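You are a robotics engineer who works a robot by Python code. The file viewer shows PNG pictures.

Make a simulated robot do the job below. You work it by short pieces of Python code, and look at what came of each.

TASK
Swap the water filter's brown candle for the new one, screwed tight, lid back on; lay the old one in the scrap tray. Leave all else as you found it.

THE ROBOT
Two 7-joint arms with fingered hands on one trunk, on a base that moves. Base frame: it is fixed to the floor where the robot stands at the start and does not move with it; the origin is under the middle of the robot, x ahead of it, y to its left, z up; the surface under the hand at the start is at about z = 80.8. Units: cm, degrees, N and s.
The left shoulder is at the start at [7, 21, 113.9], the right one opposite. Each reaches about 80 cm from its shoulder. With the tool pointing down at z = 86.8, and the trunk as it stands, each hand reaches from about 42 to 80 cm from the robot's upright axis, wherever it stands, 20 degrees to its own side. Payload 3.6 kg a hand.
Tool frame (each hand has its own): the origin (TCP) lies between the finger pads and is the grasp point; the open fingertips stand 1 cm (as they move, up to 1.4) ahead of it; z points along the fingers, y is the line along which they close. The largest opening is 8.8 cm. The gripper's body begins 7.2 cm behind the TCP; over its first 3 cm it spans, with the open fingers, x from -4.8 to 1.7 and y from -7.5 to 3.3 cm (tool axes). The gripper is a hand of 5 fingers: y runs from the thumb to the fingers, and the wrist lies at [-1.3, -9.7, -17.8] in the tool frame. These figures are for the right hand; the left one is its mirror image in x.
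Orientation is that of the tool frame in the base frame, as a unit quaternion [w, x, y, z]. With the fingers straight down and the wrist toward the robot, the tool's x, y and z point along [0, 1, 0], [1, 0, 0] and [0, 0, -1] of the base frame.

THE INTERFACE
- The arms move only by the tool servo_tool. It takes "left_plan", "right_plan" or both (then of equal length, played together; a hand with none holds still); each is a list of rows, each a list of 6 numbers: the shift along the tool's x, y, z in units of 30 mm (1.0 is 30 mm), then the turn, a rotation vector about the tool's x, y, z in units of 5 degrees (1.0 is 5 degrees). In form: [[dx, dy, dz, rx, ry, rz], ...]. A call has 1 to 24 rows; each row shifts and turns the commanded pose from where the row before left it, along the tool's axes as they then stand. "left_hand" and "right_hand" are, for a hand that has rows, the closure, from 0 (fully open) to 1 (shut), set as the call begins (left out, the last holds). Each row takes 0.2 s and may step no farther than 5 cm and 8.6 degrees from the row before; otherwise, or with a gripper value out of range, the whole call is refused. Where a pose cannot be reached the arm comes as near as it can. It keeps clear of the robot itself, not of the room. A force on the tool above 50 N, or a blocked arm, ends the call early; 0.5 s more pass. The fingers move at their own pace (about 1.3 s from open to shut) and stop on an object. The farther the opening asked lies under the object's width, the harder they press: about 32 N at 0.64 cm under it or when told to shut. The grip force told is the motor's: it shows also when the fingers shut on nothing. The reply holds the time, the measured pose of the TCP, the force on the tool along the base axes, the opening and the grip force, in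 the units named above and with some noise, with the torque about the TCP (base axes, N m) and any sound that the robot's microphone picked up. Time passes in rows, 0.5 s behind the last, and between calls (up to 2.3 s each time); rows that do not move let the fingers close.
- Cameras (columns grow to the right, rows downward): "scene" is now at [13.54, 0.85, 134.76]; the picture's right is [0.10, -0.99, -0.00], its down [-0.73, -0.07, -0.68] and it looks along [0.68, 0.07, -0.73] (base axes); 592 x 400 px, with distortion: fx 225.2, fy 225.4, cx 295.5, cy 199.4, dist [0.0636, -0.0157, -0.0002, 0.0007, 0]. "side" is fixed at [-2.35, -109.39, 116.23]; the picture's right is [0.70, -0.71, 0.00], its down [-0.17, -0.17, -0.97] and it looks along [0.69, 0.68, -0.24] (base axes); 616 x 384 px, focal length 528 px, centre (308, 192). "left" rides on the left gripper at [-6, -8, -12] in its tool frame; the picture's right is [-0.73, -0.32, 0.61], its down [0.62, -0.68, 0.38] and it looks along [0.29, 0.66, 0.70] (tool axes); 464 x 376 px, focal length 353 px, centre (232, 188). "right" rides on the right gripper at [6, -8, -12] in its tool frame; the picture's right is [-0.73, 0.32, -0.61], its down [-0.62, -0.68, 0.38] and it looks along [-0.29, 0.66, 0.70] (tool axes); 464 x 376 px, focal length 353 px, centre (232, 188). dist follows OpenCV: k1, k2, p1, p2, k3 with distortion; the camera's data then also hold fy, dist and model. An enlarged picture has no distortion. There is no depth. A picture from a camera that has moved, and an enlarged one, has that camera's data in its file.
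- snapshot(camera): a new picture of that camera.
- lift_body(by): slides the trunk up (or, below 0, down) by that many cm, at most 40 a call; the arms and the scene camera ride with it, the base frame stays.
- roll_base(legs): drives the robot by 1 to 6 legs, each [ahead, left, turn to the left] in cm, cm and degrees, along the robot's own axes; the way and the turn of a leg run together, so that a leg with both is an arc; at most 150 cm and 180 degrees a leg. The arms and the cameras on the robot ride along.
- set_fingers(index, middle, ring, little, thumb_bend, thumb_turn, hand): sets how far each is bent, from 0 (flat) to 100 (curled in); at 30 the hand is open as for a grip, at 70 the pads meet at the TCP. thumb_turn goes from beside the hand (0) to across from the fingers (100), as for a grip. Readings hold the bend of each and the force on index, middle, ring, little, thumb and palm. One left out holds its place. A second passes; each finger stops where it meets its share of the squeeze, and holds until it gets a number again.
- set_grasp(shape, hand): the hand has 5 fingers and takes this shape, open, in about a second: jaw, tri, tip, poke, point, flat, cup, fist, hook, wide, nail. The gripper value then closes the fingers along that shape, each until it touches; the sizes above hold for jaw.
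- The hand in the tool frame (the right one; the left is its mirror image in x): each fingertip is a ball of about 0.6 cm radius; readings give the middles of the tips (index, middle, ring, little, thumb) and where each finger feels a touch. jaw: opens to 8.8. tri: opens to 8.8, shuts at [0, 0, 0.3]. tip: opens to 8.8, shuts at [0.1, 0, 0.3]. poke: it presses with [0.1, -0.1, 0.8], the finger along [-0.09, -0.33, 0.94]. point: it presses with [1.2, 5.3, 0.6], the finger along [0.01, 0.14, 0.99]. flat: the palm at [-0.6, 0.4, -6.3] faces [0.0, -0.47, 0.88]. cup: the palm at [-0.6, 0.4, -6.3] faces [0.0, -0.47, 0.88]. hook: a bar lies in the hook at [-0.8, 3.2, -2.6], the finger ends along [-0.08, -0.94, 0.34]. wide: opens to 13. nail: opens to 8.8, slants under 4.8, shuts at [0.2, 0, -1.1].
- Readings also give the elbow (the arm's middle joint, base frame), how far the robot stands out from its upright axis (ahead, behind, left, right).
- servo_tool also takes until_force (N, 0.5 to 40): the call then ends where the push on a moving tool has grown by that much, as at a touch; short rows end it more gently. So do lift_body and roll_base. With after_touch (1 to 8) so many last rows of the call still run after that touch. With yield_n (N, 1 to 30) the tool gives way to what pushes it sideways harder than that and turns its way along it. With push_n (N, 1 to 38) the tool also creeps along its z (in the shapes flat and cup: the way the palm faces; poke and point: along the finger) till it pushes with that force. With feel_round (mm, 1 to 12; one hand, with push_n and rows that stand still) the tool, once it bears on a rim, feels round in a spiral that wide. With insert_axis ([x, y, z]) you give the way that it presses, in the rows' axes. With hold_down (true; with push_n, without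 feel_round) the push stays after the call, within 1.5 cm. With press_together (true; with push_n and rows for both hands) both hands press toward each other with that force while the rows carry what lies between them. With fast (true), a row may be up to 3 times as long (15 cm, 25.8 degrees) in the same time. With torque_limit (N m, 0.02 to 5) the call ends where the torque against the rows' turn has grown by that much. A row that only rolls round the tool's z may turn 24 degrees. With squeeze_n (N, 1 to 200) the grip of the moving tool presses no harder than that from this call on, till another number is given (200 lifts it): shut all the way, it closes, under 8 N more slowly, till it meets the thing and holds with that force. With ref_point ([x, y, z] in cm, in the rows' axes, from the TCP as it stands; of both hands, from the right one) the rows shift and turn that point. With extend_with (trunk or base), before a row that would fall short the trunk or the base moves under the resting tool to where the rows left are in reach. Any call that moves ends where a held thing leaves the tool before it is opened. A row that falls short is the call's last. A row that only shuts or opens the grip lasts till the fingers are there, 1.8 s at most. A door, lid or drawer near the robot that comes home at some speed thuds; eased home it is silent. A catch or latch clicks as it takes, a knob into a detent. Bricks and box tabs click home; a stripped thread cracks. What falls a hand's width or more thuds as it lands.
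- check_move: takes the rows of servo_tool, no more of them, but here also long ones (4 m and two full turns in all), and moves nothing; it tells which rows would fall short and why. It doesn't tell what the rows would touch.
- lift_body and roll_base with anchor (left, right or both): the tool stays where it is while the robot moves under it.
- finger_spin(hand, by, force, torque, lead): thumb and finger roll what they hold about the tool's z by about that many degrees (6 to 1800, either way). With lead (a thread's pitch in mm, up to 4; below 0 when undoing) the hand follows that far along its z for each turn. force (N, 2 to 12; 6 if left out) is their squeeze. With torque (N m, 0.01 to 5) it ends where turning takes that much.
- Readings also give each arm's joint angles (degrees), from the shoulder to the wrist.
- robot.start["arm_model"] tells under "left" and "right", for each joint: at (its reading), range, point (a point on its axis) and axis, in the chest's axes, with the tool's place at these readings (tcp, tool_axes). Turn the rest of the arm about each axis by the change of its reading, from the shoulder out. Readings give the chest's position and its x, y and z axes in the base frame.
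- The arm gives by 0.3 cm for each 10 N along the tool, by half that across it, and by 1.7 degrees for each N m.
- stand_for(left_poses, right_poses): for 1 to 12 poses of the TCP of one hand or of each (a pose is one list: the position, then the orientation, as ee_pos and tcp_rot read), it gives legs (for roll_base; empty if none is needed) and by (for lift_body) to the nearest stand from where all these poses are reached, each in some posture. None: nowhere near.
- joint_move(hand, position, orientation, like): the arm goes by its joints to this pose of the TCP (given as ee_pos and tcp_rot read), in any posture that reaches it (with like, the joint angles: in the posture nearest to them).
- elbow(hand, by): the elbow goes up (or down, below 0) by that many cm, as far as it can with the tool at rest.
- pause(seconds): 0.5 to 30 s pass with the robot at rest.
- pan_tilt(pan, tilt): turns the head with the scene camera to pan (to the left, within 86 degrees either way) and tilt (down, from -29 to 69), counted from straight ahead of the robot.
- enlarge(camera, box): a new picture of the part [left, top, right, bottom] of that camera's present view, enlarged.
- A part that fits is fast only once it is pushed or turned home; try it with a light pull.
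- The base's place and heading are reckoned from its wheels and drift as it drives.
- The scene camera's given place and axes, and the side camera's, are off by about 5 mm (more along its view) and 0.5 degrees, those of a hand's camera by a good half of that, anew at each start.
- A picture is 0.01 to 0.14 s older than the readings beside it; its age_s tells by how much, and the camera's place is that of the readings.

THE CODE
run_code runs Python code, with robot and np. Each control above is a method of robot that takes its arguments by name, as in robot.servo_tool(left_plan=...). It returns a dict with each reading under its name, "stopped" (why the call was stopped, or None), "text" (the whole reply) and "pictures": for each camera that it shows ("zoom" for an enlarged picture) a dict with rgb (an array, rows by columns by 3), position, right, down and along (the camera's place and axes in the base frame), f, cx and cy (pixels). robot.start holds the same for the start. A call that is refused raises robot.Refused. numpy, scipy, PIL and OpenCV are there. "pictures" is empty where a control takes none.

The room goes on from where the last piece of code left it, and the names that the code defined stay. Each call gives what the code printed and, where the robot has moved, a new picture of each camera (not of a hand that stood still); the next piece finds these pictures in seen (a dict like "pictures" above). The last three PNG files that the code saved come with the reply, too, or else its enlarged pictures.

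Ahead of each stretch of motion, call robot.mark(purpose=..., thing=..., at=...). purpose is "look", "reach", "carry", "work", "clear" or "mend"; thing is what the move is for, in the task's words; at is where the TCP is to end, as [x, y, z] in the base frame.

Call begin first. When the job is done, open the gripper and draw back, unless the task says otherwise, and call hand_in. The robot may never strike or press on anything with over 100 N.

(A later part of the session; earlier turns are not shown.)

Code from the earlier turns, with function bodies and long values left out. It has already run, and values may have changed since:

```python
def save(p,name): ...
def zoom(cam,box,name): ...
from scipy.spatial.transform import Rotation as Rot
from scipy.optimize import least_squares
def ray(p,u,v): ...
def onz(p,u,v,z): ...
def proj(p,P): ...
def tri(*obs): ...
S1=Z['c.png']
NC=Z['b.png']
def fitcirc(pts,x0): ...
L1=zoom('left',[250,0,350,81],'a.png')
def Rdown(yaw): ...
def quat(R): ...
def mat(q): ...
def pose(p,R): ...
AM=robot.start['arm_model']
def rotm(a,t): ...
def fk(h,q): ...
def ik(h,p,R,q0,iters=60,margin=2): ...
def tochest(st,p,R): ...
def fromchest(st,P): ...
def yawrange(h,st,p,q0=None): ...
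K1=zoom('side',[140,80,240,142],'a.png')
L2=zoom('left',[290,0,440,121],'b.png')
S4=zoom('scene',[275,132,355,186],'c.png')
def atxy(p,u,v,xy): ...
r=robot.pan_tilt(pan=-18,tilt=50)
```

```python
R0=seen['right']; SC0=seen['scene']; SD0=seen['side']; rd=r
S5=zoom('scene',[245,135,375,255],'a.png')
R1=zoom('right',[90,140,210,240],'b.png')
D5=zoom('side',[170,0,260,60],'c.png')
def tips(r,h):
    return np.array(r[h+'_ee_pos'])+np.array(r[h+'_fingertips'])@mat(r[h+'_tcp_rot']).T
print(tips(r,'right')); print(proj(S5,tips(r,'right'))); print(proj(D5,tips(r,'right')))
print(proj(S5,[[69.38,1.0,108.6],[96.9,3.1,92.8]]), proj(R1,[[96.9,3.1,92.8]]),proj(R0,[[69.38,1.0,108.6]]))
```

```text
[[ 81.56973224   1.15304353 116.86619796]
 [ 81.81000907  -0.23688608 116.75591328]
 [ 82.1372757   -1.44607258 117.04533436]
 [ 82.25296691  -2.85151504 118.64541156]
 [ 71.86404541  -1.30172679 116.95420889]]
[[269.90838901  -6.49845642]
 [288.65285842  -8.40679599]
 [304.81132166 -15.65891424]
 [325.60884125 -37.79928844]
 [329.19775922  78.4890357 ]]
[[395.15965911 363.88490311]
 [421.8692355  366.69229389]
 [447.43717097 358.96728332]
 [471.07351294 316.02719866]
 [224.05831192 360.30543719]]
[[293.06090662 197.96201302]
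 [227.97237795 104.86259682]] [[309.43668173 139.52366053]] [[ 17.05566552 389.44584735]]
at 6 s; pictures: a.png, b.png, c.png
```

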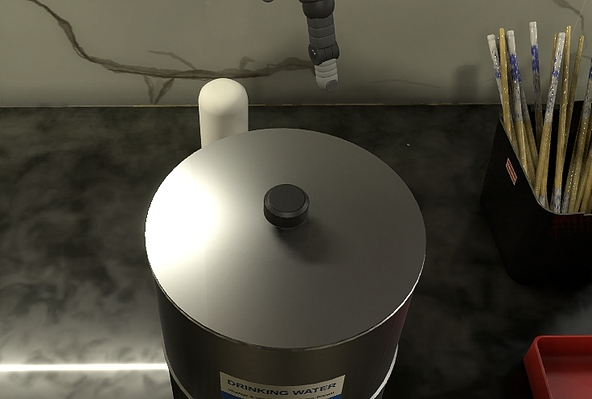

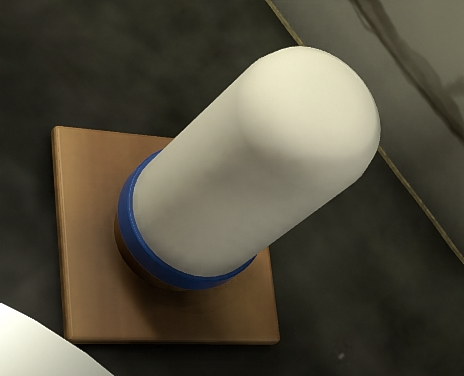

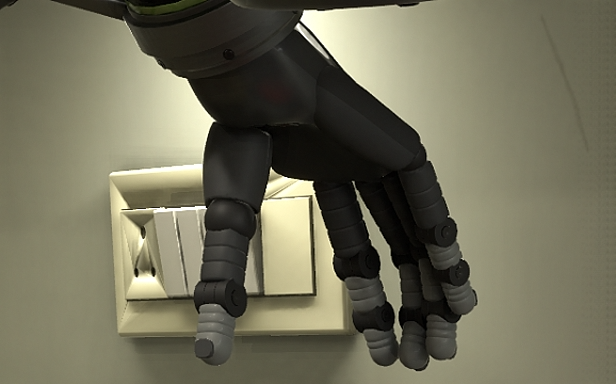

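```python
def corr(p,w):
    q=dict(p); Rm=Rot.from_rotvec(w).as_matrix(); M=np.array([p['right'],p['down'],p['along']]).T@Rm
    q['right'],q['down'],q['along']=M.T; return q
T=tips(rd,'right')
def calib(obs):
    f=lambda w: np.concatenate([(proj(corr(p,[w[0],w[1],0]),P)[0]-uv) for p,P,uv in obs])
    s=least_squares(f,[0,0]); return np.r_[s.x,0],s.fun
wside,e=calib([(D5,T[0],(385,352)),(D5,T[1],(414,355)),(D5,T[2],(441,346)),(D5,T[4],(213,349))]);print(np.degrees(wside),e.round(1))
wsc,e=calib([(S5,T[4],(326.5,77))]);print(np.degrees(wsc))
cs=lambda p:corr(p,wside); cc=lambda p:corr(p,wsc)
print('knob',tri((cc(S5),286,199),(cs(K1),305,74)))
print('candle',tri((cc(S5),223.5,103),(cs(NC),300,102),(R1,309,119)),tri((cs(NC),300,102),(R1,309,119)))
print('holder',[tri((R1,*a),(cs(NC),*b)) for a,b in [((53,127),(222,284)),((67,338),(219,322)),((279,340),(391,319))]])
print(fitcirc([(cc(S5),[(146,235),(160,186),(210,146),(280,128),(350,141),(405,180),(426,240),(405,298),(350,336),(290,347),(220,333),(165,290)]),(cs(K1),[(41,158),(568,148),(300,175),(150,174),(450,168)])],[69.3,1,105.2,10.1]))
```

```text
[-0.18507642  0.13966156  0.        ] [ 1.3 -0.1 -0.9 -0.2 -2.3  1.   1.9 -0.8]
[-0.1135107  0.2051494  0.       ]
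knob (array([ 69.76663207,   1.17550413, 108.14196279]), [0.16, 0.16])
candle (array([97.80186506,  3.43125185, 92.24116461]), [0.25, 0.02, 0.24]) (array([97.98765411,  3.63658796, 92.21357576]), [0.0, 0.0])
holder [(array([97.14091201,  9.80255293, 81.43959964]), [0.34, 0.34]), (array([91.38919604,  3.21767321, 81.39479194]), [0.31, 0.31]), (array([98.09136474, -2.66683025, 81.35679945]), [0.32, 0.32])]
(array([ 69.64127055,   1.13865856, 105.19691357,  10.14905123]), array([0.03, 0.05, 0.32, 0.04, 0.07, 0.22, 0.03, 0.06, 0.11, 0.03, 0.09,
       0.08, 0.11, 0.11, 0.06, 0.05, 0.07]))
at 6 s; pictures: none, as the robot has not moved
```

```python
from scipy.interpolate import PchipInterpolator
from scipy.spatial.transform import Slerp
ST={'r':rd}
def cur(h): r=ST['r']; return np.array(r[h+'_ee_pos'],float),mat(r[h+'_tcp_rot'])
def yawof(R): return np.degrees(np.arctan2(R[1,1],R[0,1]))
def torows(p0,R0,poses):
    rows=[]
    for p,R in poses:
        rows.append([float(x) for x in np.r_[R0.T@(p-p0)/3,np.degrees(Rot.from_matrix(R0.T@R).as_rotvec())/5]]);p0,R0=p,R
    return rows
def ease(n,a=0.25):
    t=(np.arange(n)+0.5)/n; v=np.minimum(1,np.minimum(t,1-t)/a+0.25); return np.cumsum(v)/v.sum()
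def path(h,wps,n=None,step=3.5,rstep=6.5,start=None):
    p0,R0=cur(h) if start is None else start
    Ps=[p0]+[np.array(w[0],float) for w in wps];Rs=[R0]+[w[1] for w in wps]
    d=[max(np.linalg.norm(Ps[i+1]-Ps[i])/step,np.degrees(Rot.from_matrix(Rs[i].T@Rs[i+1]).magnitude())/rstep,1e-3) for i in range(len(wps))]
    s=np.r_[0,np.cumsum(d)]
    if n is None: n=int(min(24,max(2,np.ceil(s[-1]*1.25))))
    f=PchipInterpolator(s,np.array(Ps)); g=Slerp(s,Rot.from_matrix(Rs))
    u=np.clip(ease(n)*s[-1],0,s[-1])
    return torows(p0,R0,[(f(x),g(x).as_matrix()) for x in u])
def show(r,hs=('left','right')):
    print('t',r['time'],'stopped:',r['stopped'])
    for h in hs:
        R=mat(r[h+'_tcp_rot'])
        print(h,r[h+'_ee_pos'],'yaw %.1f'%yawof(R),'z',R[:,2].round(3),'F',r[h+'_force'],'M',r[h+'_moment'],'w',r[h+'_grip_width'],'g',r[h+'_grasp_force'],'ff',r[h+'_finger forces'],'q',r[h+'_joint angles'],'elb',r[h+'_elbow'])
    known=set(robot.start.keys())
    for l in r['text'].split('\n'):
        if l.split(':')[0] not in known: print('  >>',l)
def go(**k):
    r=robot.servo_tool(**k); ST['r']=r
    show(r,[h for h in ('left','right') if h+'_plan' in k]); return r
KN=np.array([69.7,1.15]); YL=-25
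Lp=path('left',[([68.5,14,119.5],Rdown(-15)),([*KN,113.0],Rdown(YL))],n=16)
Rp=path('right',[([66,-19,117],Rdown(11))],n=8)+[[0]*6]*8
print(np.abs(np.array(Lp)).max(0),np.abs(np.array(Rp)).max(0))
print(robot.check_move(left_plan=Lp,right_plan=Rp)['text'])
```

```text
[0.95068036 0.34924435 0.45405113 0.00212632 0.00163158 0.61297917] [7.75703433e-01 6.80975651e-01 4.91158091e-03 4.60943185e-03
 4.43837806e-04 1.27250492e-02]
every row is in reach
left fingertips at the last pose, as now bent (base frame): [[73.8, -1.4, 113.0], [74.5, -0.2, 112.9], [75.1, 1.1, 113.2], [75.5, 2.4, 114.8], [65.1, 3.2, 113.1]]
right fingertips at the last pose, as now bent (base frame): [[70.5, -17.6, 116.9], [70.9, -19.0, 116.8], [71.1, -20.4, 117.1], [71.2, -21.7, 118.7], [60.9, -20.0, 116.9]]
at 6 s; pictures: scene, side
```

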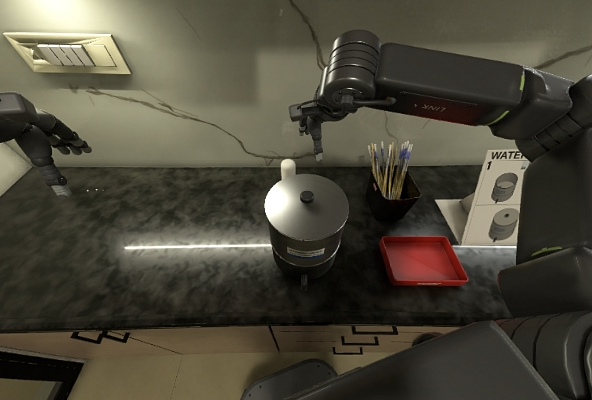

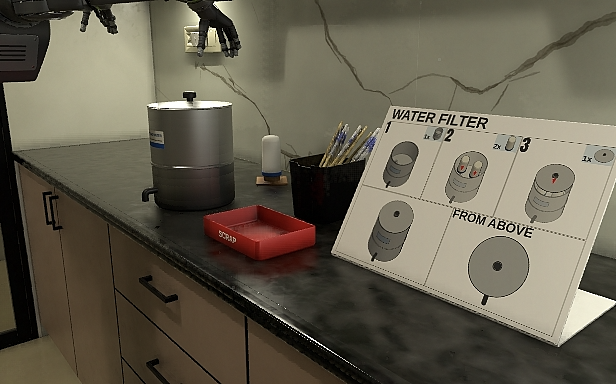

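```python
robot.mark(purpose='reach',thing='lid knob',at=[69.7,1.15,107.8])
r=go(left_plan=Lp,right_plan=Rp,left_hand=0.3)
print(r['left_fingertips'],r['left_bend'])
L3=zoom('left',[120,120,400,347],'a.png')
D6=zoom('side',[140,30,250,110],'b.png')
print(tips(r,'left')); print(proj(L3,[[69.7,1.15,108.15]]),proj(L3,tips(r,'left')),proj(cs(D6),tips(r,'left')))
```

```text
t 11.0 stopped: None
left [69.73, 1.11, 113.23] yaw -24.8 z [ 0.003 -0.005 -1.   ] F [-0.4, 0.3, 0.1] M [-0.02, 0.01, -0.03] w 6.03 g 0.0 ff [0.0, 0.0, 0.0, 0.0, 0.0, 0.1] q [111.7, 2.1, -104.6, 100.0, 72.8, -56.4, 72.3] elb [54.05, 34.17, 138.26]
right [65.78, -18.97, 117.17] yaw 10.9 z [ 0.001  0.004 -1.   ] F [1.3, 0.2, 0.2] M [0.01, 0.01, -0.03] w 8.8 g 0.1 ff [0.1, 0.0, 0.0, 0.1, 0.0, 0.1] q [101.7, 101.8, -82.1, 139.9, -100.2, 75.3, -139.7] elb [36.28, -42.13, 127.26]
  >> left joints allow a turn about the tool's z of: [100.0, -60.0]
  >> right joints allow a turn about the tool's z of: [10.0, -20.0]
[[-0.52, 3.62, 0.36], [0.91, 3.78, 0.33], [2.31, 3.83, -0.05], [3.57, 3.93, -1.09], [0.0, -3.78, 0.27]] [42.0, 42.0, 42.0, 42.0, 43.0, 99.0]
[[ 72.79876441  -0.88285416 112.88997457]
 [ 73.54398532   0.34814541 112.91616318]
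 [ 74.17564118   1.59984135 113.29188669]
 [ 74.79179939   2.70681469 114.32830315]
 [ 66.29982723   2.69481566 112.94090813]]
[[283.93498132 264.21587483]] [[169.56930009 119.16379807]
 [134.47320765 143.66195619]
 [ 94.84628839 165.35041701]
 [ 42.47079031 176.48399049]
 [252.11471136 361.87181899]] [[349.13010633 201.42934556]
 [347.28948139 200.16620897]
 [343.05035835 191.92228633]
 [339.63173066 170.64336589]
 [196.04601553 201.42698233]]
at 11 s; pictures: scene, right, left, side, a.png, b.png
```

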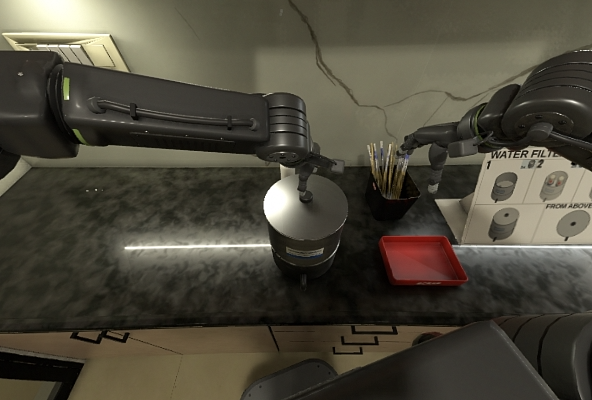

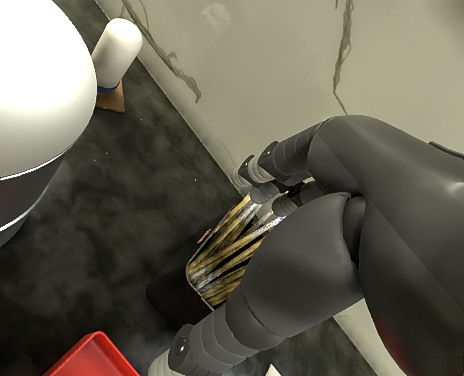

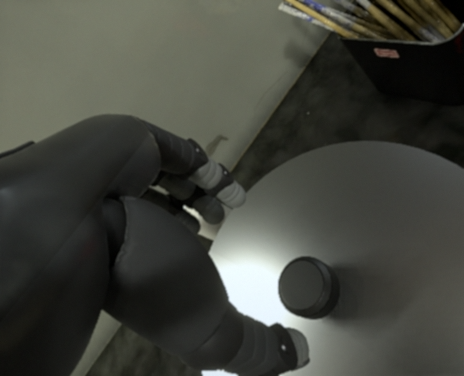

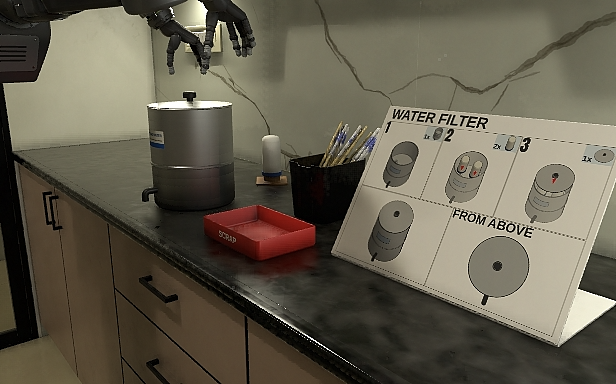

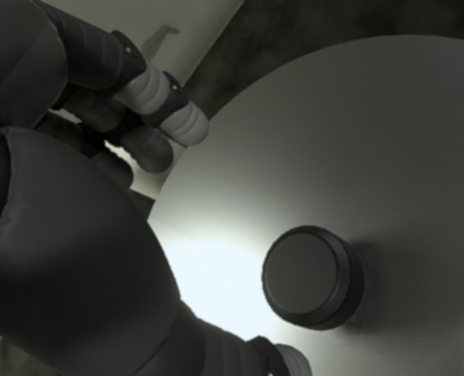

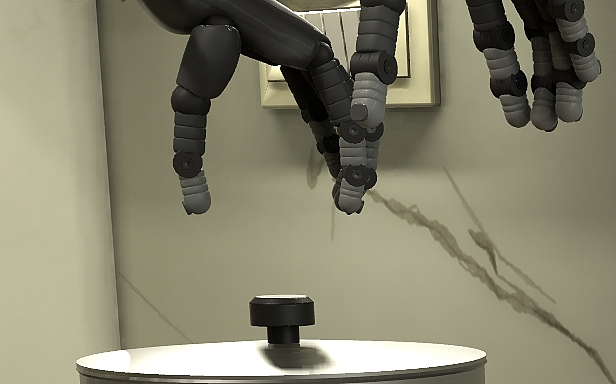

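```python
print(tri((cs(D6),282,297),(L3,301,272),(cc(S5),286,199)), tri((cs(D6),282,297),(L3,301-17,272-7),(cc(S5),286,199)))
Rl=Rdown(YL)
g=np.array([69.75,1.1,107.75])-0.15*Rl[:,0]
robot.mark(purpose='reach',thing='lid knob',at=g.tolist())
r=go(left_plan=path('left',[(g,Rl)],n=5),until_force=6)
if r['stopped'] is None:
    r=go(left_plan=[[0]*6]*3,left_hand=1.0,squeeze_n=20)
    print(r['left_fingertips'],r['left_bend']); print(r['text'])
    D7=zoom('side',[160,70,230,114],'b.png')
```

```text
(array([ 69.51017695,   1.07347774, 108.09641743]), [0.33, 0.38, 0.2]) (array([ 69.75146936,   1.16797776, 108.12516594]), [0.18, 0.05, 0.14])
t 13.9 stopped: None
left [69.62, 0.99, 107.72] yaw -25.3 z [ 0.001  0.006 -1.   ] F [0.0, 0.5, 0.7] M [0.02, 0.04, -0.03] w 6.03 g 0.1 ff [0.0, 0.1, 0.1, 0.0, 0.0, 0.0] q [106.7, 0.1, -109.5, 99.9, 65.0, -54.0, 76.9] elb [54.74, 33.25, 135.71]
  >> left joints allow a turn about the tool's z of: [110.0, -60.0]
t 16.4 stopped: None
left [69.65, 1.03, 107.71] yaw -25.2 z [ 0.001  0.006 -1.   ] F [-0.4, 0.9, -0.4] M [0.0, -0.03, 0.05] w 2.15 g 14.2 ff [7.3, 5.3, 0.1, 0.0, 12.7, 0.1] q [106.7, 0.2, -109.5, 100.0, 64.9, -54.0, 77.1] elb [54.74, 33.25, 135.71]
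  >> left_mean force: [0.23, -0.16, -0.07]
  >> left_touch: [[-0.36, 1.39, 0.3], [0.74, 1.6, 0.44], -, -, [0.03, -1.49, 0.22]]
  >> right_mean force: [-0.01, -0.01, 0.04]
  >> left joints allow a turn about the tool's z of: [110.0, -60.0]
[[-0.68, 1.74, 0.28], [0.93, 1.9, 0.4], [2.3, 1.11, 0.0], [3.55, 1.29, -1.04], [-0.03, -1.91, 0.2]] [60.0, 58.0, 65.0, 65.0, 58.0, 100.0]
time: 16.4
left_ee_pos: [69.65, 1.03, 107.71]
left_tcp_rot: [-0.002, 0.844, 0.536, 0.002]
left_force: [-0.4, 0.9, -0.4]
left_mean force: [0.23, -0.16, -0.07]
left_moment: [0.0, -0.03, 0.05]
left_grip_width: 2.15
left_grasp_force: 14.2
left_shape: jaw
left_bend: [60.0, 58.0, 65.0, 65.0, 58.0, 100.0]
left_finger forces: [7.3, 5.3, 0.1, 0.0, 12.7, 0.1]
left_fingertips: [[-0.68, 1.74, 0.28], [0.93, 1.9, 0.4], [2.3, 1.11, 0.0], [3.55, 1.29, -1.04], [-0.03, -1.91, 0.2]]
left_touch: [[-0.36, 1.39, 0.3], [0.74, 1.6, 0.44], -, -, [0.03, -1.49, 0.22]]
left_joint angles: [106.7, 0.2, -109.5, 100.0, 64.9, -54.0, 77.1]
left_elbow: [54.74, 33.25, 135.71]
right_ee_pos: [65.82, -18.96, 117.13]
right_tcp_rot: [-0.001, 0.637, 0.771, 0.002]
right_force: [-0.2, 0.4, 0.0]
right_mean force: [-0.01, -0.01, 0.04]
right_moment: [0.03, 0.02, -0.01]
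right_grip_width: 8.8
right_grasp_force: 0.0
right_shape: jaw
right_bend: [30.0, 30.0, 30.0, 30.0, 30.0, 97.0]
right_finger forces: [0.1, 0.0, 0.0, 0.0, 0.0, 0.1]
right_fingertips: [[0.46, 4.95, 0.19], [-0.95, 4.91, 0.3], [-2.2, 4.99, 0.01], [-3.6, 4.82, -1.59], [-0.02, -5.05, 0.13]]
right_joint angles: [101.5, 101.9, -82.4, 140.0, -100.6, 74.9, -139.6]
right_elbow: [36.11, -41.92, 127.36]
left joints allow a turn about the tool's z of: [110.0, -60.0]
trunk travel left (down, up): [-81.2, 12.8]
robot x, y, heading: [22.69, 7.93, 11.5]
stands out: [50.0, 26.7, 26.9, 58.5]
chest position: [22.94, 7.83, 127.7]
chest axes: [[0.9804, 0.197, -0.0022], [-0.197, 0.9804, 0.0018], [0.0025, -0.0014, 1.0]]
head pan, tilt: [-18.1, 50.1]
at 16 s; pictures: scene, left, side, b.png
```

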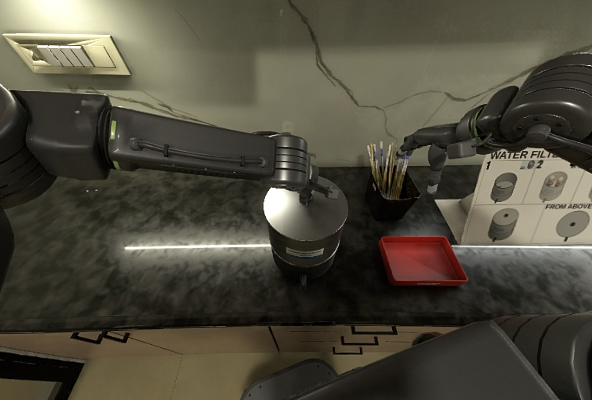

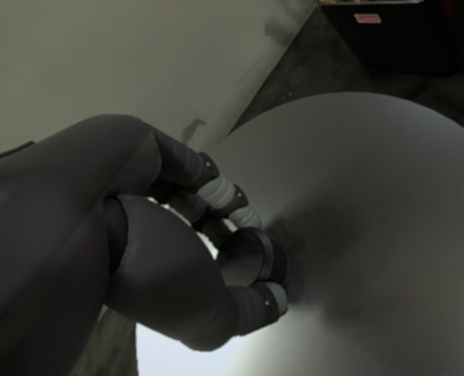

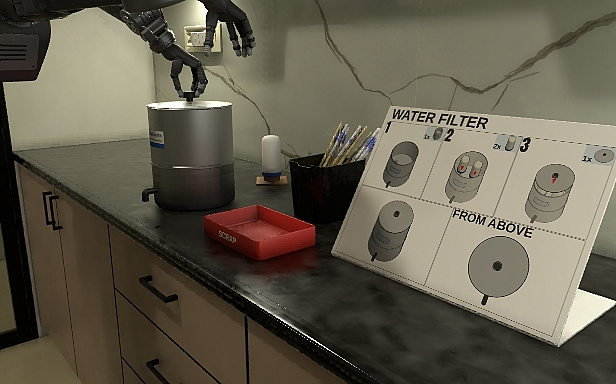

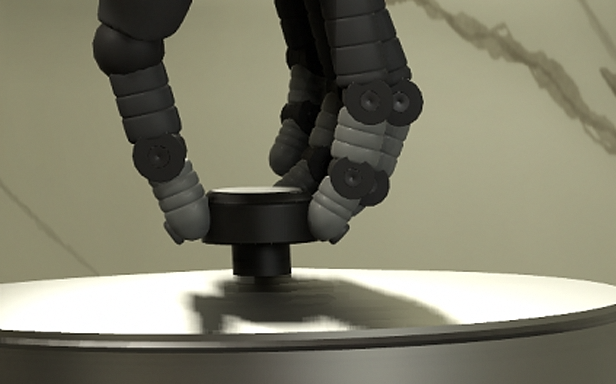

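```python
LID0=cur('left'); LIDr=ST['r']
robot.mark(purpose='carry',thing='lid',at=[69.65,1.03,112.2])
p,R=LID0
r=go(left_plan=torows(p,R,[(p+[0,0,z],R) for z in (0.4,0.9,1.5,2.4,3.5,4.5)]),until_force=14)
print(r['left_fingertips'],r.get('left_touch'))
D8=zoom('side',[135,60,245,130],'b.png')
```

```text
t 18.7 stopped: None
left [69.63, 0.99, 112.17] yaw -25.3 z [ 0.     0.007 -1.   ] F [0.2, -0.1, -1.9] M [0.01, 0.01, 0.01] w 2.1 g 20.3 ff [11.1, 6.7, 0.1, 0.1, 17.0, 0.0] q [111.1, 1.4, -105.8, 100.1, 71.8, -55.9, 72.9] elb [54.09, 33.71, 137.65]
  >> left_touch: [[-0.35, 1.35, 0.39], [0.75, 1.54, 0.45], -, -, [0.09, -1.46, 0.22]]
  >> left joints allow a turn about the tool's z of: [100.0, -60.0]
[[-0.54, 1.62, 0.37], [0.93, 1.9, 0.4], [2.3, 1.11, 0.0], [3.55, 1.29, -1.04], [-0.07, -1.9, 0.24]] [[-0.35, 1.35, 0.39], [0.75, 1.54, 0.45], None, None, [0.09, -1.46, 0.22]]
at 19 s; pictures: scene, left, side, b.png
```

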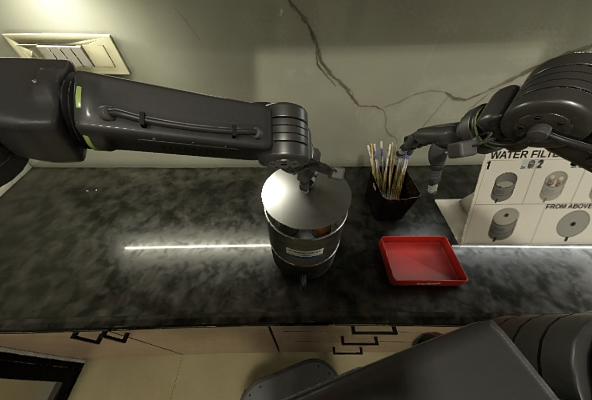

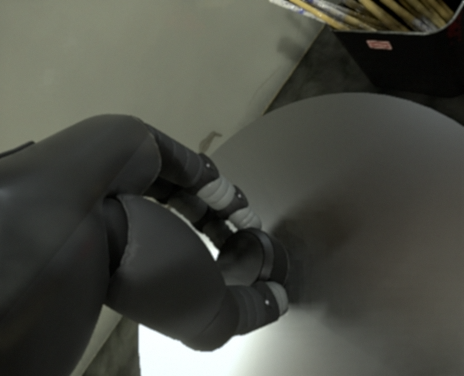

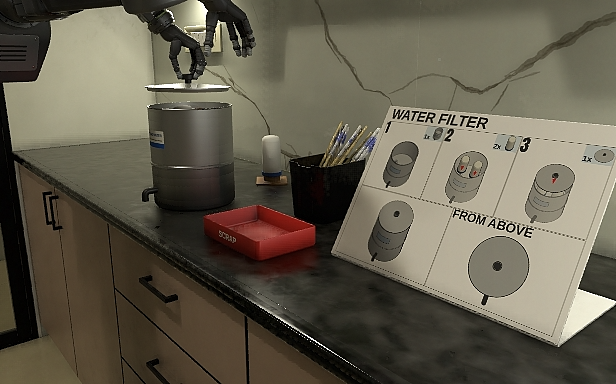

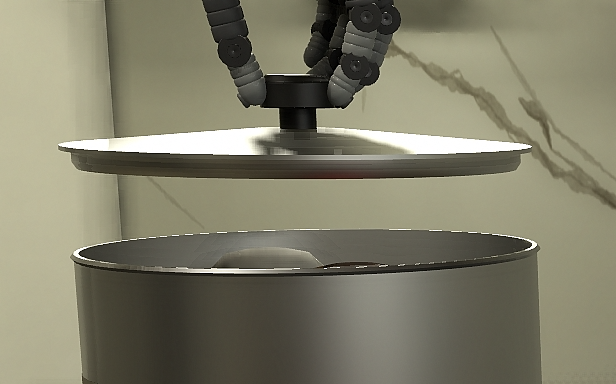

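```python
Rl=LID0[1]
robot.mark(purpose='carry',thing='lid',at=[73,33,84.5])
r=go(left_plan=path('left',[([71,19,112.5],Rl),([72.7,31,105],Rl),([73,33,86.5],Rl)]))
if r['stopped'] is None:
    p,R=cur('left')
    r=go(left_plan=torows(p,R,[(p+[0,0,-z],R) for z in (0.6,1.1,1.4,1.7,2.0,2.3,2.6,2.9)]),until_force=3)
P1=zoom('scene',[255,155,360,260],'a.png')
D9=zoom('side',[135,80,245,135],'b.png')
```

```text
t 23.7 stopped: None
left [72.86, 33.02, 86.39] yaw -25.2 z [-0.003  0.001 -1.   ] F [-0.2, 0.0, -2.5] M [0.01, 0.01, 0.01] w 2.1 g 19.9 ff [10.3, 6.8, 0.0, 0.0, 16.6, 0.0] q [78.6, 40.7, -118.3, 90.1, 48.7, -22.0, 43.8] elb [45.36, 52.5, 121.56]
  >> left_touch: [[-0.37, 1.45, 0.3], [0.86, 1.49, 0.33], -, -, [0.05, -1.52, 0.2]]
  >> left joints allow a turn about the tool's z of: [10.0, -140.0]
t 25.8 stopped: stopped in row 8 (left hand): the force on the tool changed by as much as was asked; the commanded pose now lies on the row's line, as far along as the tool got
left [72.83, 32.79, 84.38] yaw -25.2 z [-0.003  0.001 -1.   ] F [-0.4, -0.3, -0.6] M [-0.02, -0.03, -0.02] w 2.17 g 20.0 ff [10.8, 7.5, 0.0, 0.1, 18.4, 0.0] q [76.4, 39.2, -118.5, 87.3, 46.3, -20.4, 45.5] elb [45.72, 51.99, 120.09]
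  >> left_touch: [[-0.31, 1.41, 0.29], [0.81, 1.47, 0.2], -, -, [0.0, -1.56, 0.22]]
  >> left joints allow a turn about the tool's z of: [10.0, -150.0]
  >> stopped in row 8 (left hand): the force on the tool changed by as much as was asked; the commanded pose now lies on the row's line, as far along as the tool got
at 26 s; pictures: scene, left, side, a.png, b.png
```

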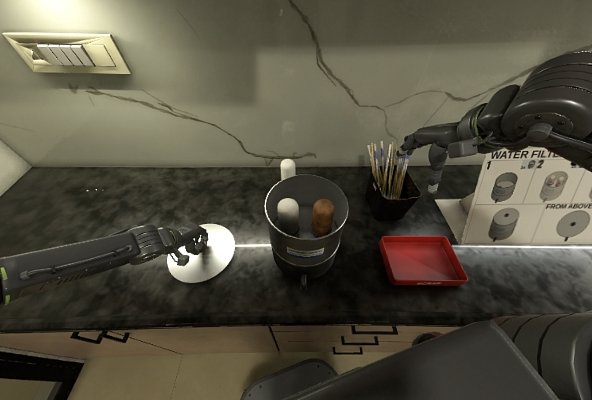

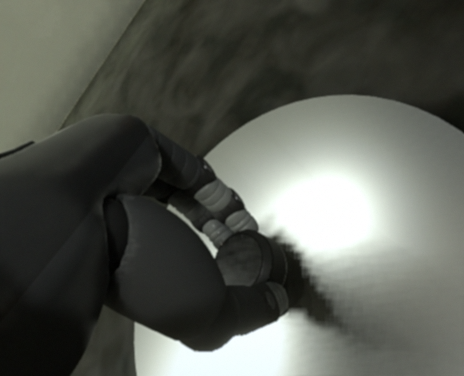

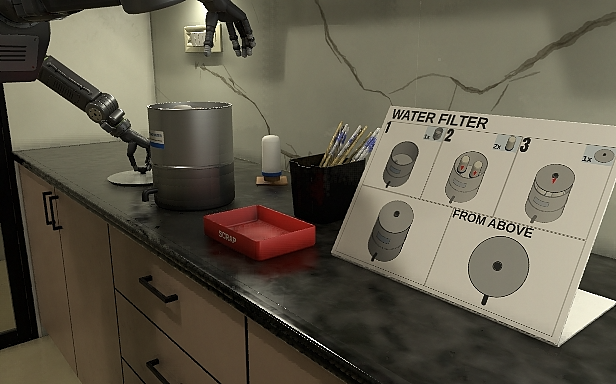

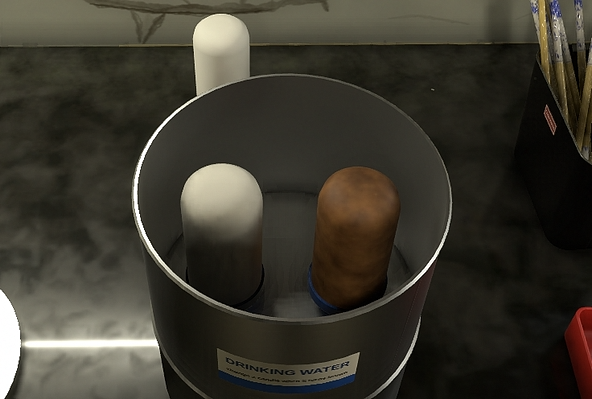

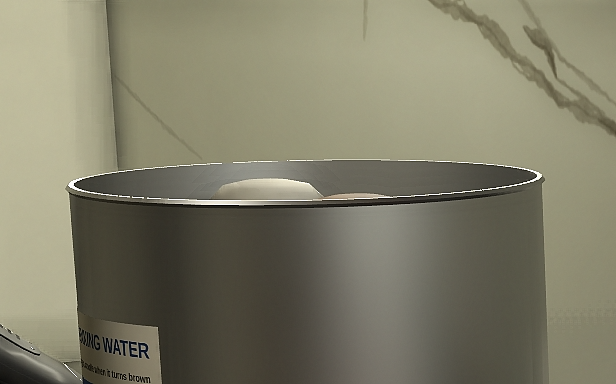

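```python
LID1=cur('left')
rim=fitcirc([(cc(P1),[(133,200),(150,143),(200,97),(290,74),(380,95),(430,140),(452,205),(430,268),(380,305),(290,322),(210,304),(155,258)]),(cs(D9),[(66,188),(545,179),(300,201),(300,160),(150,200),(450,193)])],[69.6,1.1,105,10.1]);print(rim)
for z in (101.5,102,102.5):
    print(z,onz(cc(P1),358,207,z),onz(cc(P1),222,204,z))
print('white top',atxy(cs(D9),265,179,(70.2,5.7)),'brown top',atxy(cs(D9),355,192,(69.2,-3.6)))
o=cc(P1)['position']; 
for c,(u0,u1) in [((69.2,-3.6,102),(317,400)),((70.2,5.7,102),(181,263))]:
    print((u1-u0)/P1['f']*((np.array(c)-o)@P1['along']))
P2=zoom('scene',[300,190,345,245],'a.png')
```

```text
(array([ 69.46067534,   1.11889353, 105.02535065,  10.1001296 ]), array([0.17, 0.13, 0.19, 0.03, 0.14, 0.1 , 0.04, 0.13, 0.09, 0.19, 0.11,
       0.08, 0.13, 0.25, 0.05, 0.06, 0.03, 0.07]))
101.5 [ 69.75133287  -3.53799466 101.5       ] [ 71.08237152   5.59204097 101.5       ]
102 [ 69.38503196  -3.41387682 102.        ] [ 70.7017522    5.61794415 102.        ]
102.5 [ 69.01873105  -3.28975897 102.5       ] [ 70.32113289   5.64384732 102.5       ]
white top [ 70.47   5.53 104.76] brown top [ 69.06  -3.5  104.85]
5.552259406562717
5.479696085641144
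at 26 s; pictures: a.png
```

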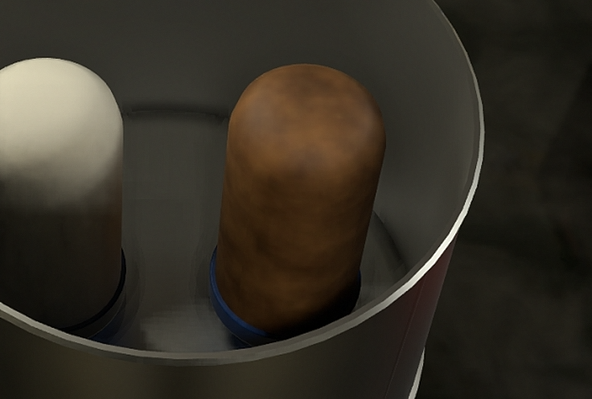

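```python
robot.mark(purpose='reach',thing='brown candle',at=[69.1,-3.35,102])
r=robot.set_grasp(shape='tri',hand='right'); ST['r']=r; show(r,['right'])
print(r['right_fingertips'],r['right_bend'])
H=zoom('side',[170,0,280,68],'a.png')
```

```text
t 26.7 stopped: None
right [65.79, -18.91, 117.1] yaw 10.7 z [ 0.001  0.002 -1.   ] F [-0.2, 0.6, 0.3] M [-0.02, 0.05, 0.02] w 8.64 g 0.0 ff [0.1, 0.0, 0.1, 0.0, 0.0, 0.0] q [101.6, 101.9, -82.2, 139.8, -100.3, 75.1, -139.8] elb [36.06, -42.06, 127.2]
  >> left_touch: [[-0.3, 1.43, 0.3], [0.73, 1.42, 0.28], -, -, [-0.1, -1.55, 0.26]]
[[0.77, 4.9, 0.1], [-0.72, 5.03, 0.2], [-2.08, -0.53, -4.43], [-2.98, -0.71, -4.78], [-0.02, -5.05, 0.13]] [31.0, 30.0, 93.0, 93.0, 30.0, 97.0]
at 27 s; pictures: scene, side, a.png
```

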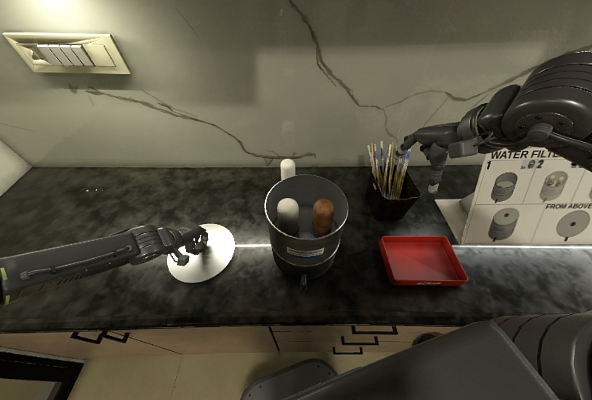

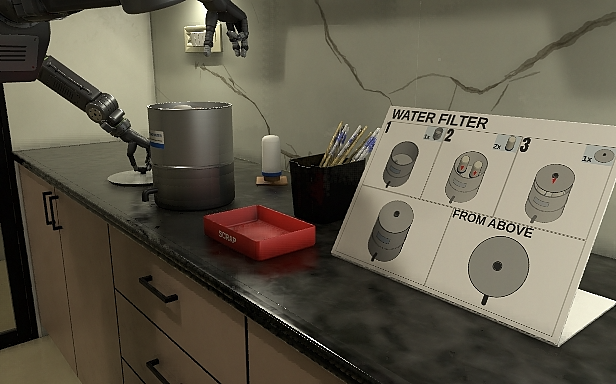

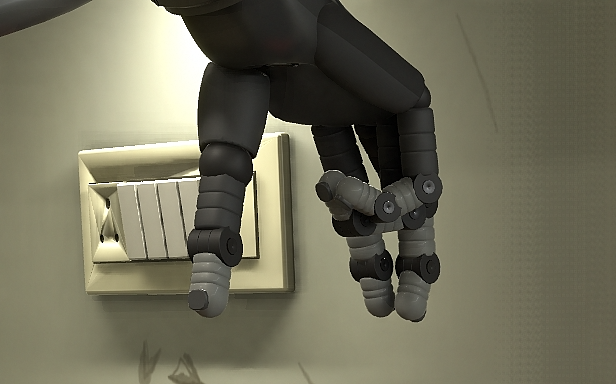

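```python
PC=np.array([69.7,1.15]); BC=np.array([69.1,-3.35])
phi=105; RL=Rdown(phi-180)@rotm([1,0,0],np.radians(-30))
PL=np.r_[PC+10.0*np.array([np.cos(np.radians(phi)),np.sin(np.radians(phi))]),103.5]
print(PL,RL[:,2])
p,R=cur('left')
Lw=[(p+[0,0,5],R),([69.5,22,104],Rdown(-55)@rotm([1,0,0],np.radians(-18))),(PL+[0,0,5.5],RL)]
Lp=path('left',Lw,n=16)
Rp=path('right',[([68.5,-7,113],Rdown(-25)),([*BC,108.5],Rdown(-40))],n=16)
print(np.abs(np.array(Lp)).max(0),np.abs(np.array(Rp)).max(0))
print(robot.check_move(left_plan=Lp,right_plan=Rp)['text'])
# whole sequence
Ll=torows(p,R,[(np.array(a,float),b) for a,b in Lw]+[(PL,RL)]*4)
p2,R2=cur('right')
Rr=torows(p2,R2,[(np.array([68.5,-7,113.]),Rdown(-25)),(np.r_[BC,108.5],Rdown(-40)),(np.r_[BC,108.5],Rdown(-40)),(np.r_[BC,102.2],Rdown(-40)),(np.r_[BC,102.2],Rdown(45)),(np.r_[BC,102.2],Rdown(55)),(np.r_[BC,102.2],Rdown(-65))])
print(robot.check_move(left_plan=Ll,right_plan=Rr)['text'])
```

```text
[ 67.11180955  10.80925826 103.5       ] [ 0.12940952 -0.48296291 -0.8660254 ]
[0.64413263 0.72006392 0.79053855 0.49974642 0.34288398 0.83320451] [0.43937521 0.14957788 0.36842141 0.00129258 0.00202895 0.73762659]
every row is in reach
left fingertips at the last pose, as now bent (base frame): [[67.2, 9.2, 109.6], [68.5, 9.5, 109.7], [69.6, 10.6, 109.6], [70.8, 11.2, 110.5], [66.8, 12.4, 107.9]]
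right fingertips at the last pose, as now bent (base frame): [[73.2, -6.0, 108.4], [72.4, -7.1, 108.3], [67.2, -4.6, 113.0], [66.6, -5.3, 113.4], [65.2, -0.2, 108.5]]
right hand would fall short: row 7 (row 7: joint 2, 6 at its end (1 is at the shoulder); short by 0.1 cm and 26.0 degrees; another posture of the arm reaches the last pose; with extend_with the robot looks for a place from which the rows are in reach)
left fingertips at the last pose, as now bent (base frame): [[67.2, 9.3, 104.1], [68.4, 9.5, 104.2], [69.6, 10.6, 104.1], [70.8, 11.3, 105.0], [66.7, 12.4, 102.4]]
right fingertips at the last pose, as now bent (base frame): [[71.8, -7.5, 102.1], [70.5, -8.2, 102.0], [66.9, -3.7, 106.7], [66.0, -4.0, 107.1], [66.9, 1.2, 102.2]]
at 27 s; pictures: scene, side
```

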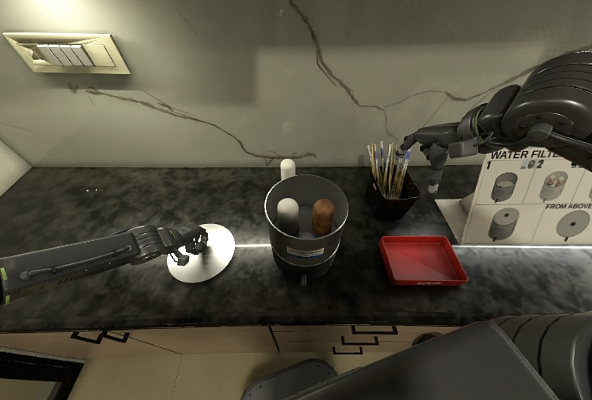

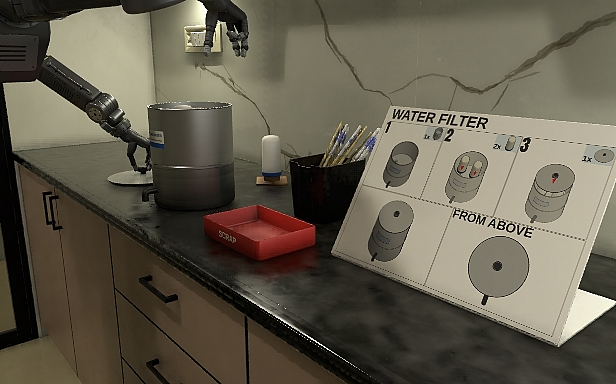

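```python
robot.mark(purpose='reach',thing='filter rim (to steady it) and brown candle',at=[69.1,-3.35,108.5])
Lp=[[0]*6]*3+path('left',Lw,n=16)
Rp=[[0]*6]*3+path('right',[([68.5,-7,113],Rdown(-20)),([*BC,108.5],Rdown(-35))],n=16)
r=go(left_plan=Lp,right_plan=Rp,left_hand=0.5,right_hand=0.2)
print(r['right_fingertips'],r['left_fingertips'])
R3=zoom('right',[20,100,360,376],'a.png')
D10=zoom('side',[130,50,250,125],'b.png')
P3=zoom('scene',[240,140,370,260],'c.png')
print(proj(R3,tips(r,'right')).round(0),proj(R3,[[*BC,102.4],[*BC,104.7]]))
print(proj(cs(D10),tips(r,'right')).round(0),proj(cs(D10),tips(r,'left')).round(0))
print(proj(cc(P3),tips(r,'right')).round(0),proj(cc(P3),tips(r,'left')).round(0))
```

```text
t 33.6 stopped: None
left [67.26, 10.93, 108.96] yaw -74.9 z [ 0.128 -0.484 -0.866] F [0.0, -1.6, -0.7] M [0.02, 0.0, -0.01] w 4.4 g 0.1 ff [0.0, 0.1, 0.0, 0.0, 0.0, 0.1] q [80.2, 38.9, -92.7, 109.8, 117.6, -22.5, -41.6] elb [46.94, 51.47, 122.94]
right [69.04, -3.39, 108.56] yaw -34.8 z [ 0.002 -0.004 -1.   ] F [-0.7, -0.5, -1.1] M [0.02, 0.02, 0.0] w 6.91 g 0.1 ff [0.0, 0.0, 0.1, 0.1, 0.1, 0.0] q [-47.5, 146.7, 40.2, 133.1, -106.4, 77.3, -40.8] elb [57.52, -22.19, 143.93]
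  >> left joints allow a turn about the tool's z of: [150.0, -10.0]
  >> right joints allow a turn about the tool's z of: [0.0, -90.0]
[[0.71, 4.08, 0.38], [-0.67, 4.11, 0.28], [-2.11, -0.64, -4.62], [-3.1, -0.71, -5.19], [0.04, -4.13, 0.25]] [[-0.57, 2.71, 0.4], [0.91, 2.79, 0.32], [2.36, 2.76, -0.01], [3.55, 3.02, -1.03], [0.0, -2.87, 0.12]]
[[297. 113.]
 [325. 134.]
 [439. 228.]
 [482. 247.]
 [223. 333.]] [[189.94179234 245.68194251]
 [218.42285511 233.05846724]]
[[436. 218.]
 [437. 218.]
 [324. 110.]
 [321.  97.]
 [253. 219.]] [[174. 173.]
 [197. 170.]
 [215. 163.]
 [226. 141.]
 [111. 223.]]
[[382. 141.]
 [400. 146.]
 [404. 149.]
 [420. 149.]
 [344. 222.]] [[201. 199.]
 [195. 182.]
 [185. 165.]
 [174. 143.]
 [131. 238.]]
at 34 s; pictures: scene, right, left, side, a.png, b.png, c.png
```

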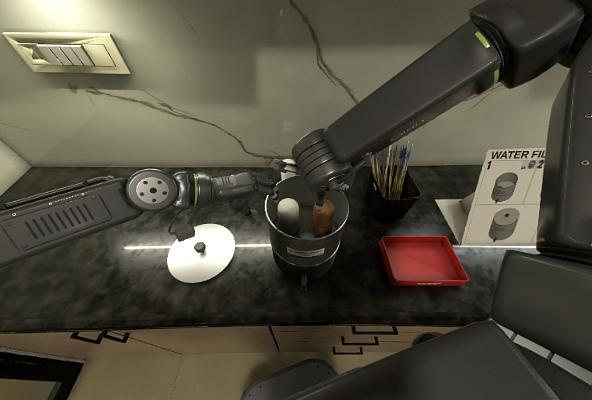

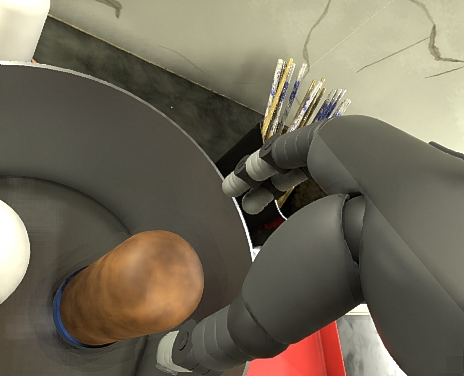

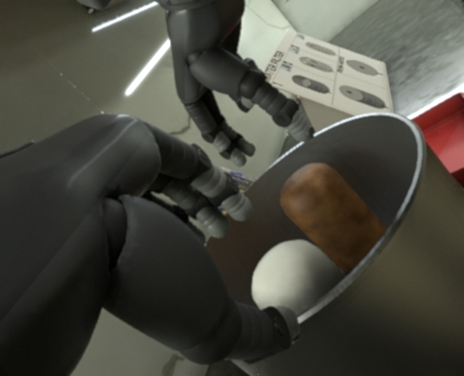

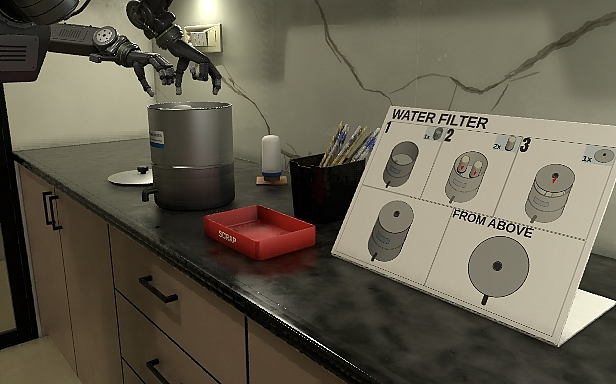

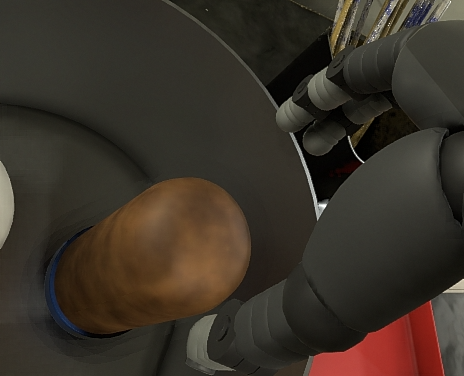

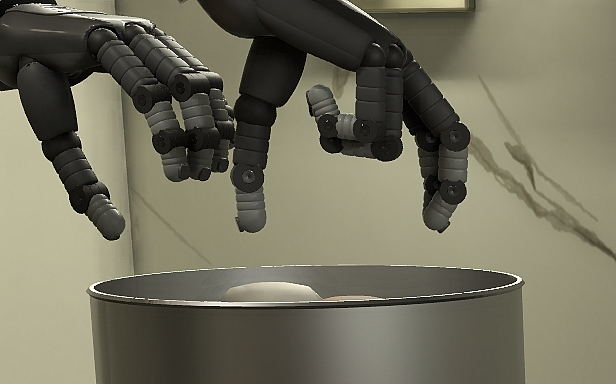

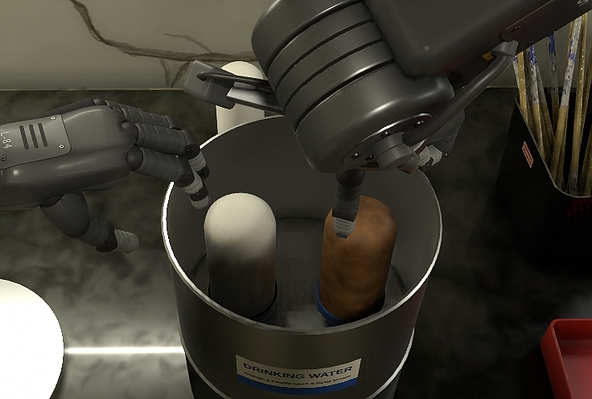

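```python
print(tri((R3,185,245),(cc(P1),358,207)))
robot.mark(purpose='reach',thing='filter rim (to steady it) and brown candle',at=[69.1,-3.35,102.2])
r=go(left_plan=path('left',[(PL,RL)],n=6),right_plan=path('right',[([69.1,-3.3,102.2],Rdown(-35))],n=6),left_hand=0.66,until_force=5)
print(r['right_fingertips'],r['left_fingertips'])
R3=zoom('right',[60,60,400,336],'a.png')
L4=zoom('left',[100,100,440,376],'b.png')
P3=zoom('scene',[240,140,370,260],'c.png')
p,R=cur('right')
print(robot.check_move(right_plan=torows(p,R,[(p,Rdown(y)) for y in (0,30,50,55,60,65)]))['text'])
```

```text
(array([ 69.20725955,  -3.31130734, 102.17766659]), [0.06, 0.06])
t 37.3 stopped: None
left [66.97, 10.86, 103.56] yaw -74.9 z [ 0.128 -0.484 -0.866] F [1.2, 1.3, 0.3] M [-0.05, -0.01, 0.06] w 3.12 g 0.0 ff [0.0, 0.0, 0.0, 0.1, 0.0, 0.0] q [72.6, 37.7, -93.0, 106.6, 117.4, -20.6, -49.2] elb [46.18, 51.11, 119.66]
right [69.09, -3.36, 102.33] yaw -34.8 z [ 0.002  0.005 -1.   ] F [0.6, 0.6, 1.0] M [0.01, -0.02, 0.02] w 6.91 g 0.1 ff [0.0, 0.0, 0.0, 0.0, 0.1, 0.0] q [-60.7, 146.6, 40.4, 131.0, -117.8, 78.9, -34.5] elb [60.66, -21.55, 138.6]
  >> left joints allow a turn about the tool's z of: [150.0, -10.0]
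  >> right joints allow a turn about the tool's z of: [0.0, -130.0]
[[0.71, 4.08, 0.38], [-0.67, 4.11, 0.28], [-2.11, -0.64, -4.62], [-3.1, -0.71, -5.19], [0.04, -4.13, 0.25]] [[-0.52, 2.12, 0.32], [0.79, 2.11, 0.29], [2.27, 2.25, 0.02], [3.5, 2.37, -1.02], [0.01, -2.05, 0.15]]
every row is in reach
right fingertips at the last pose, as now bent (base frame): [[70.2, 0.7, 101.9], [71.5, 0.1, 101.9], [70.7, -4.7, 106.8], [71.6, -5.2, 107.4], [67.3, -7.1, 101.9]]
at 37 s; pictures: scene, right, left, side, a.png, b.png, c.png
```

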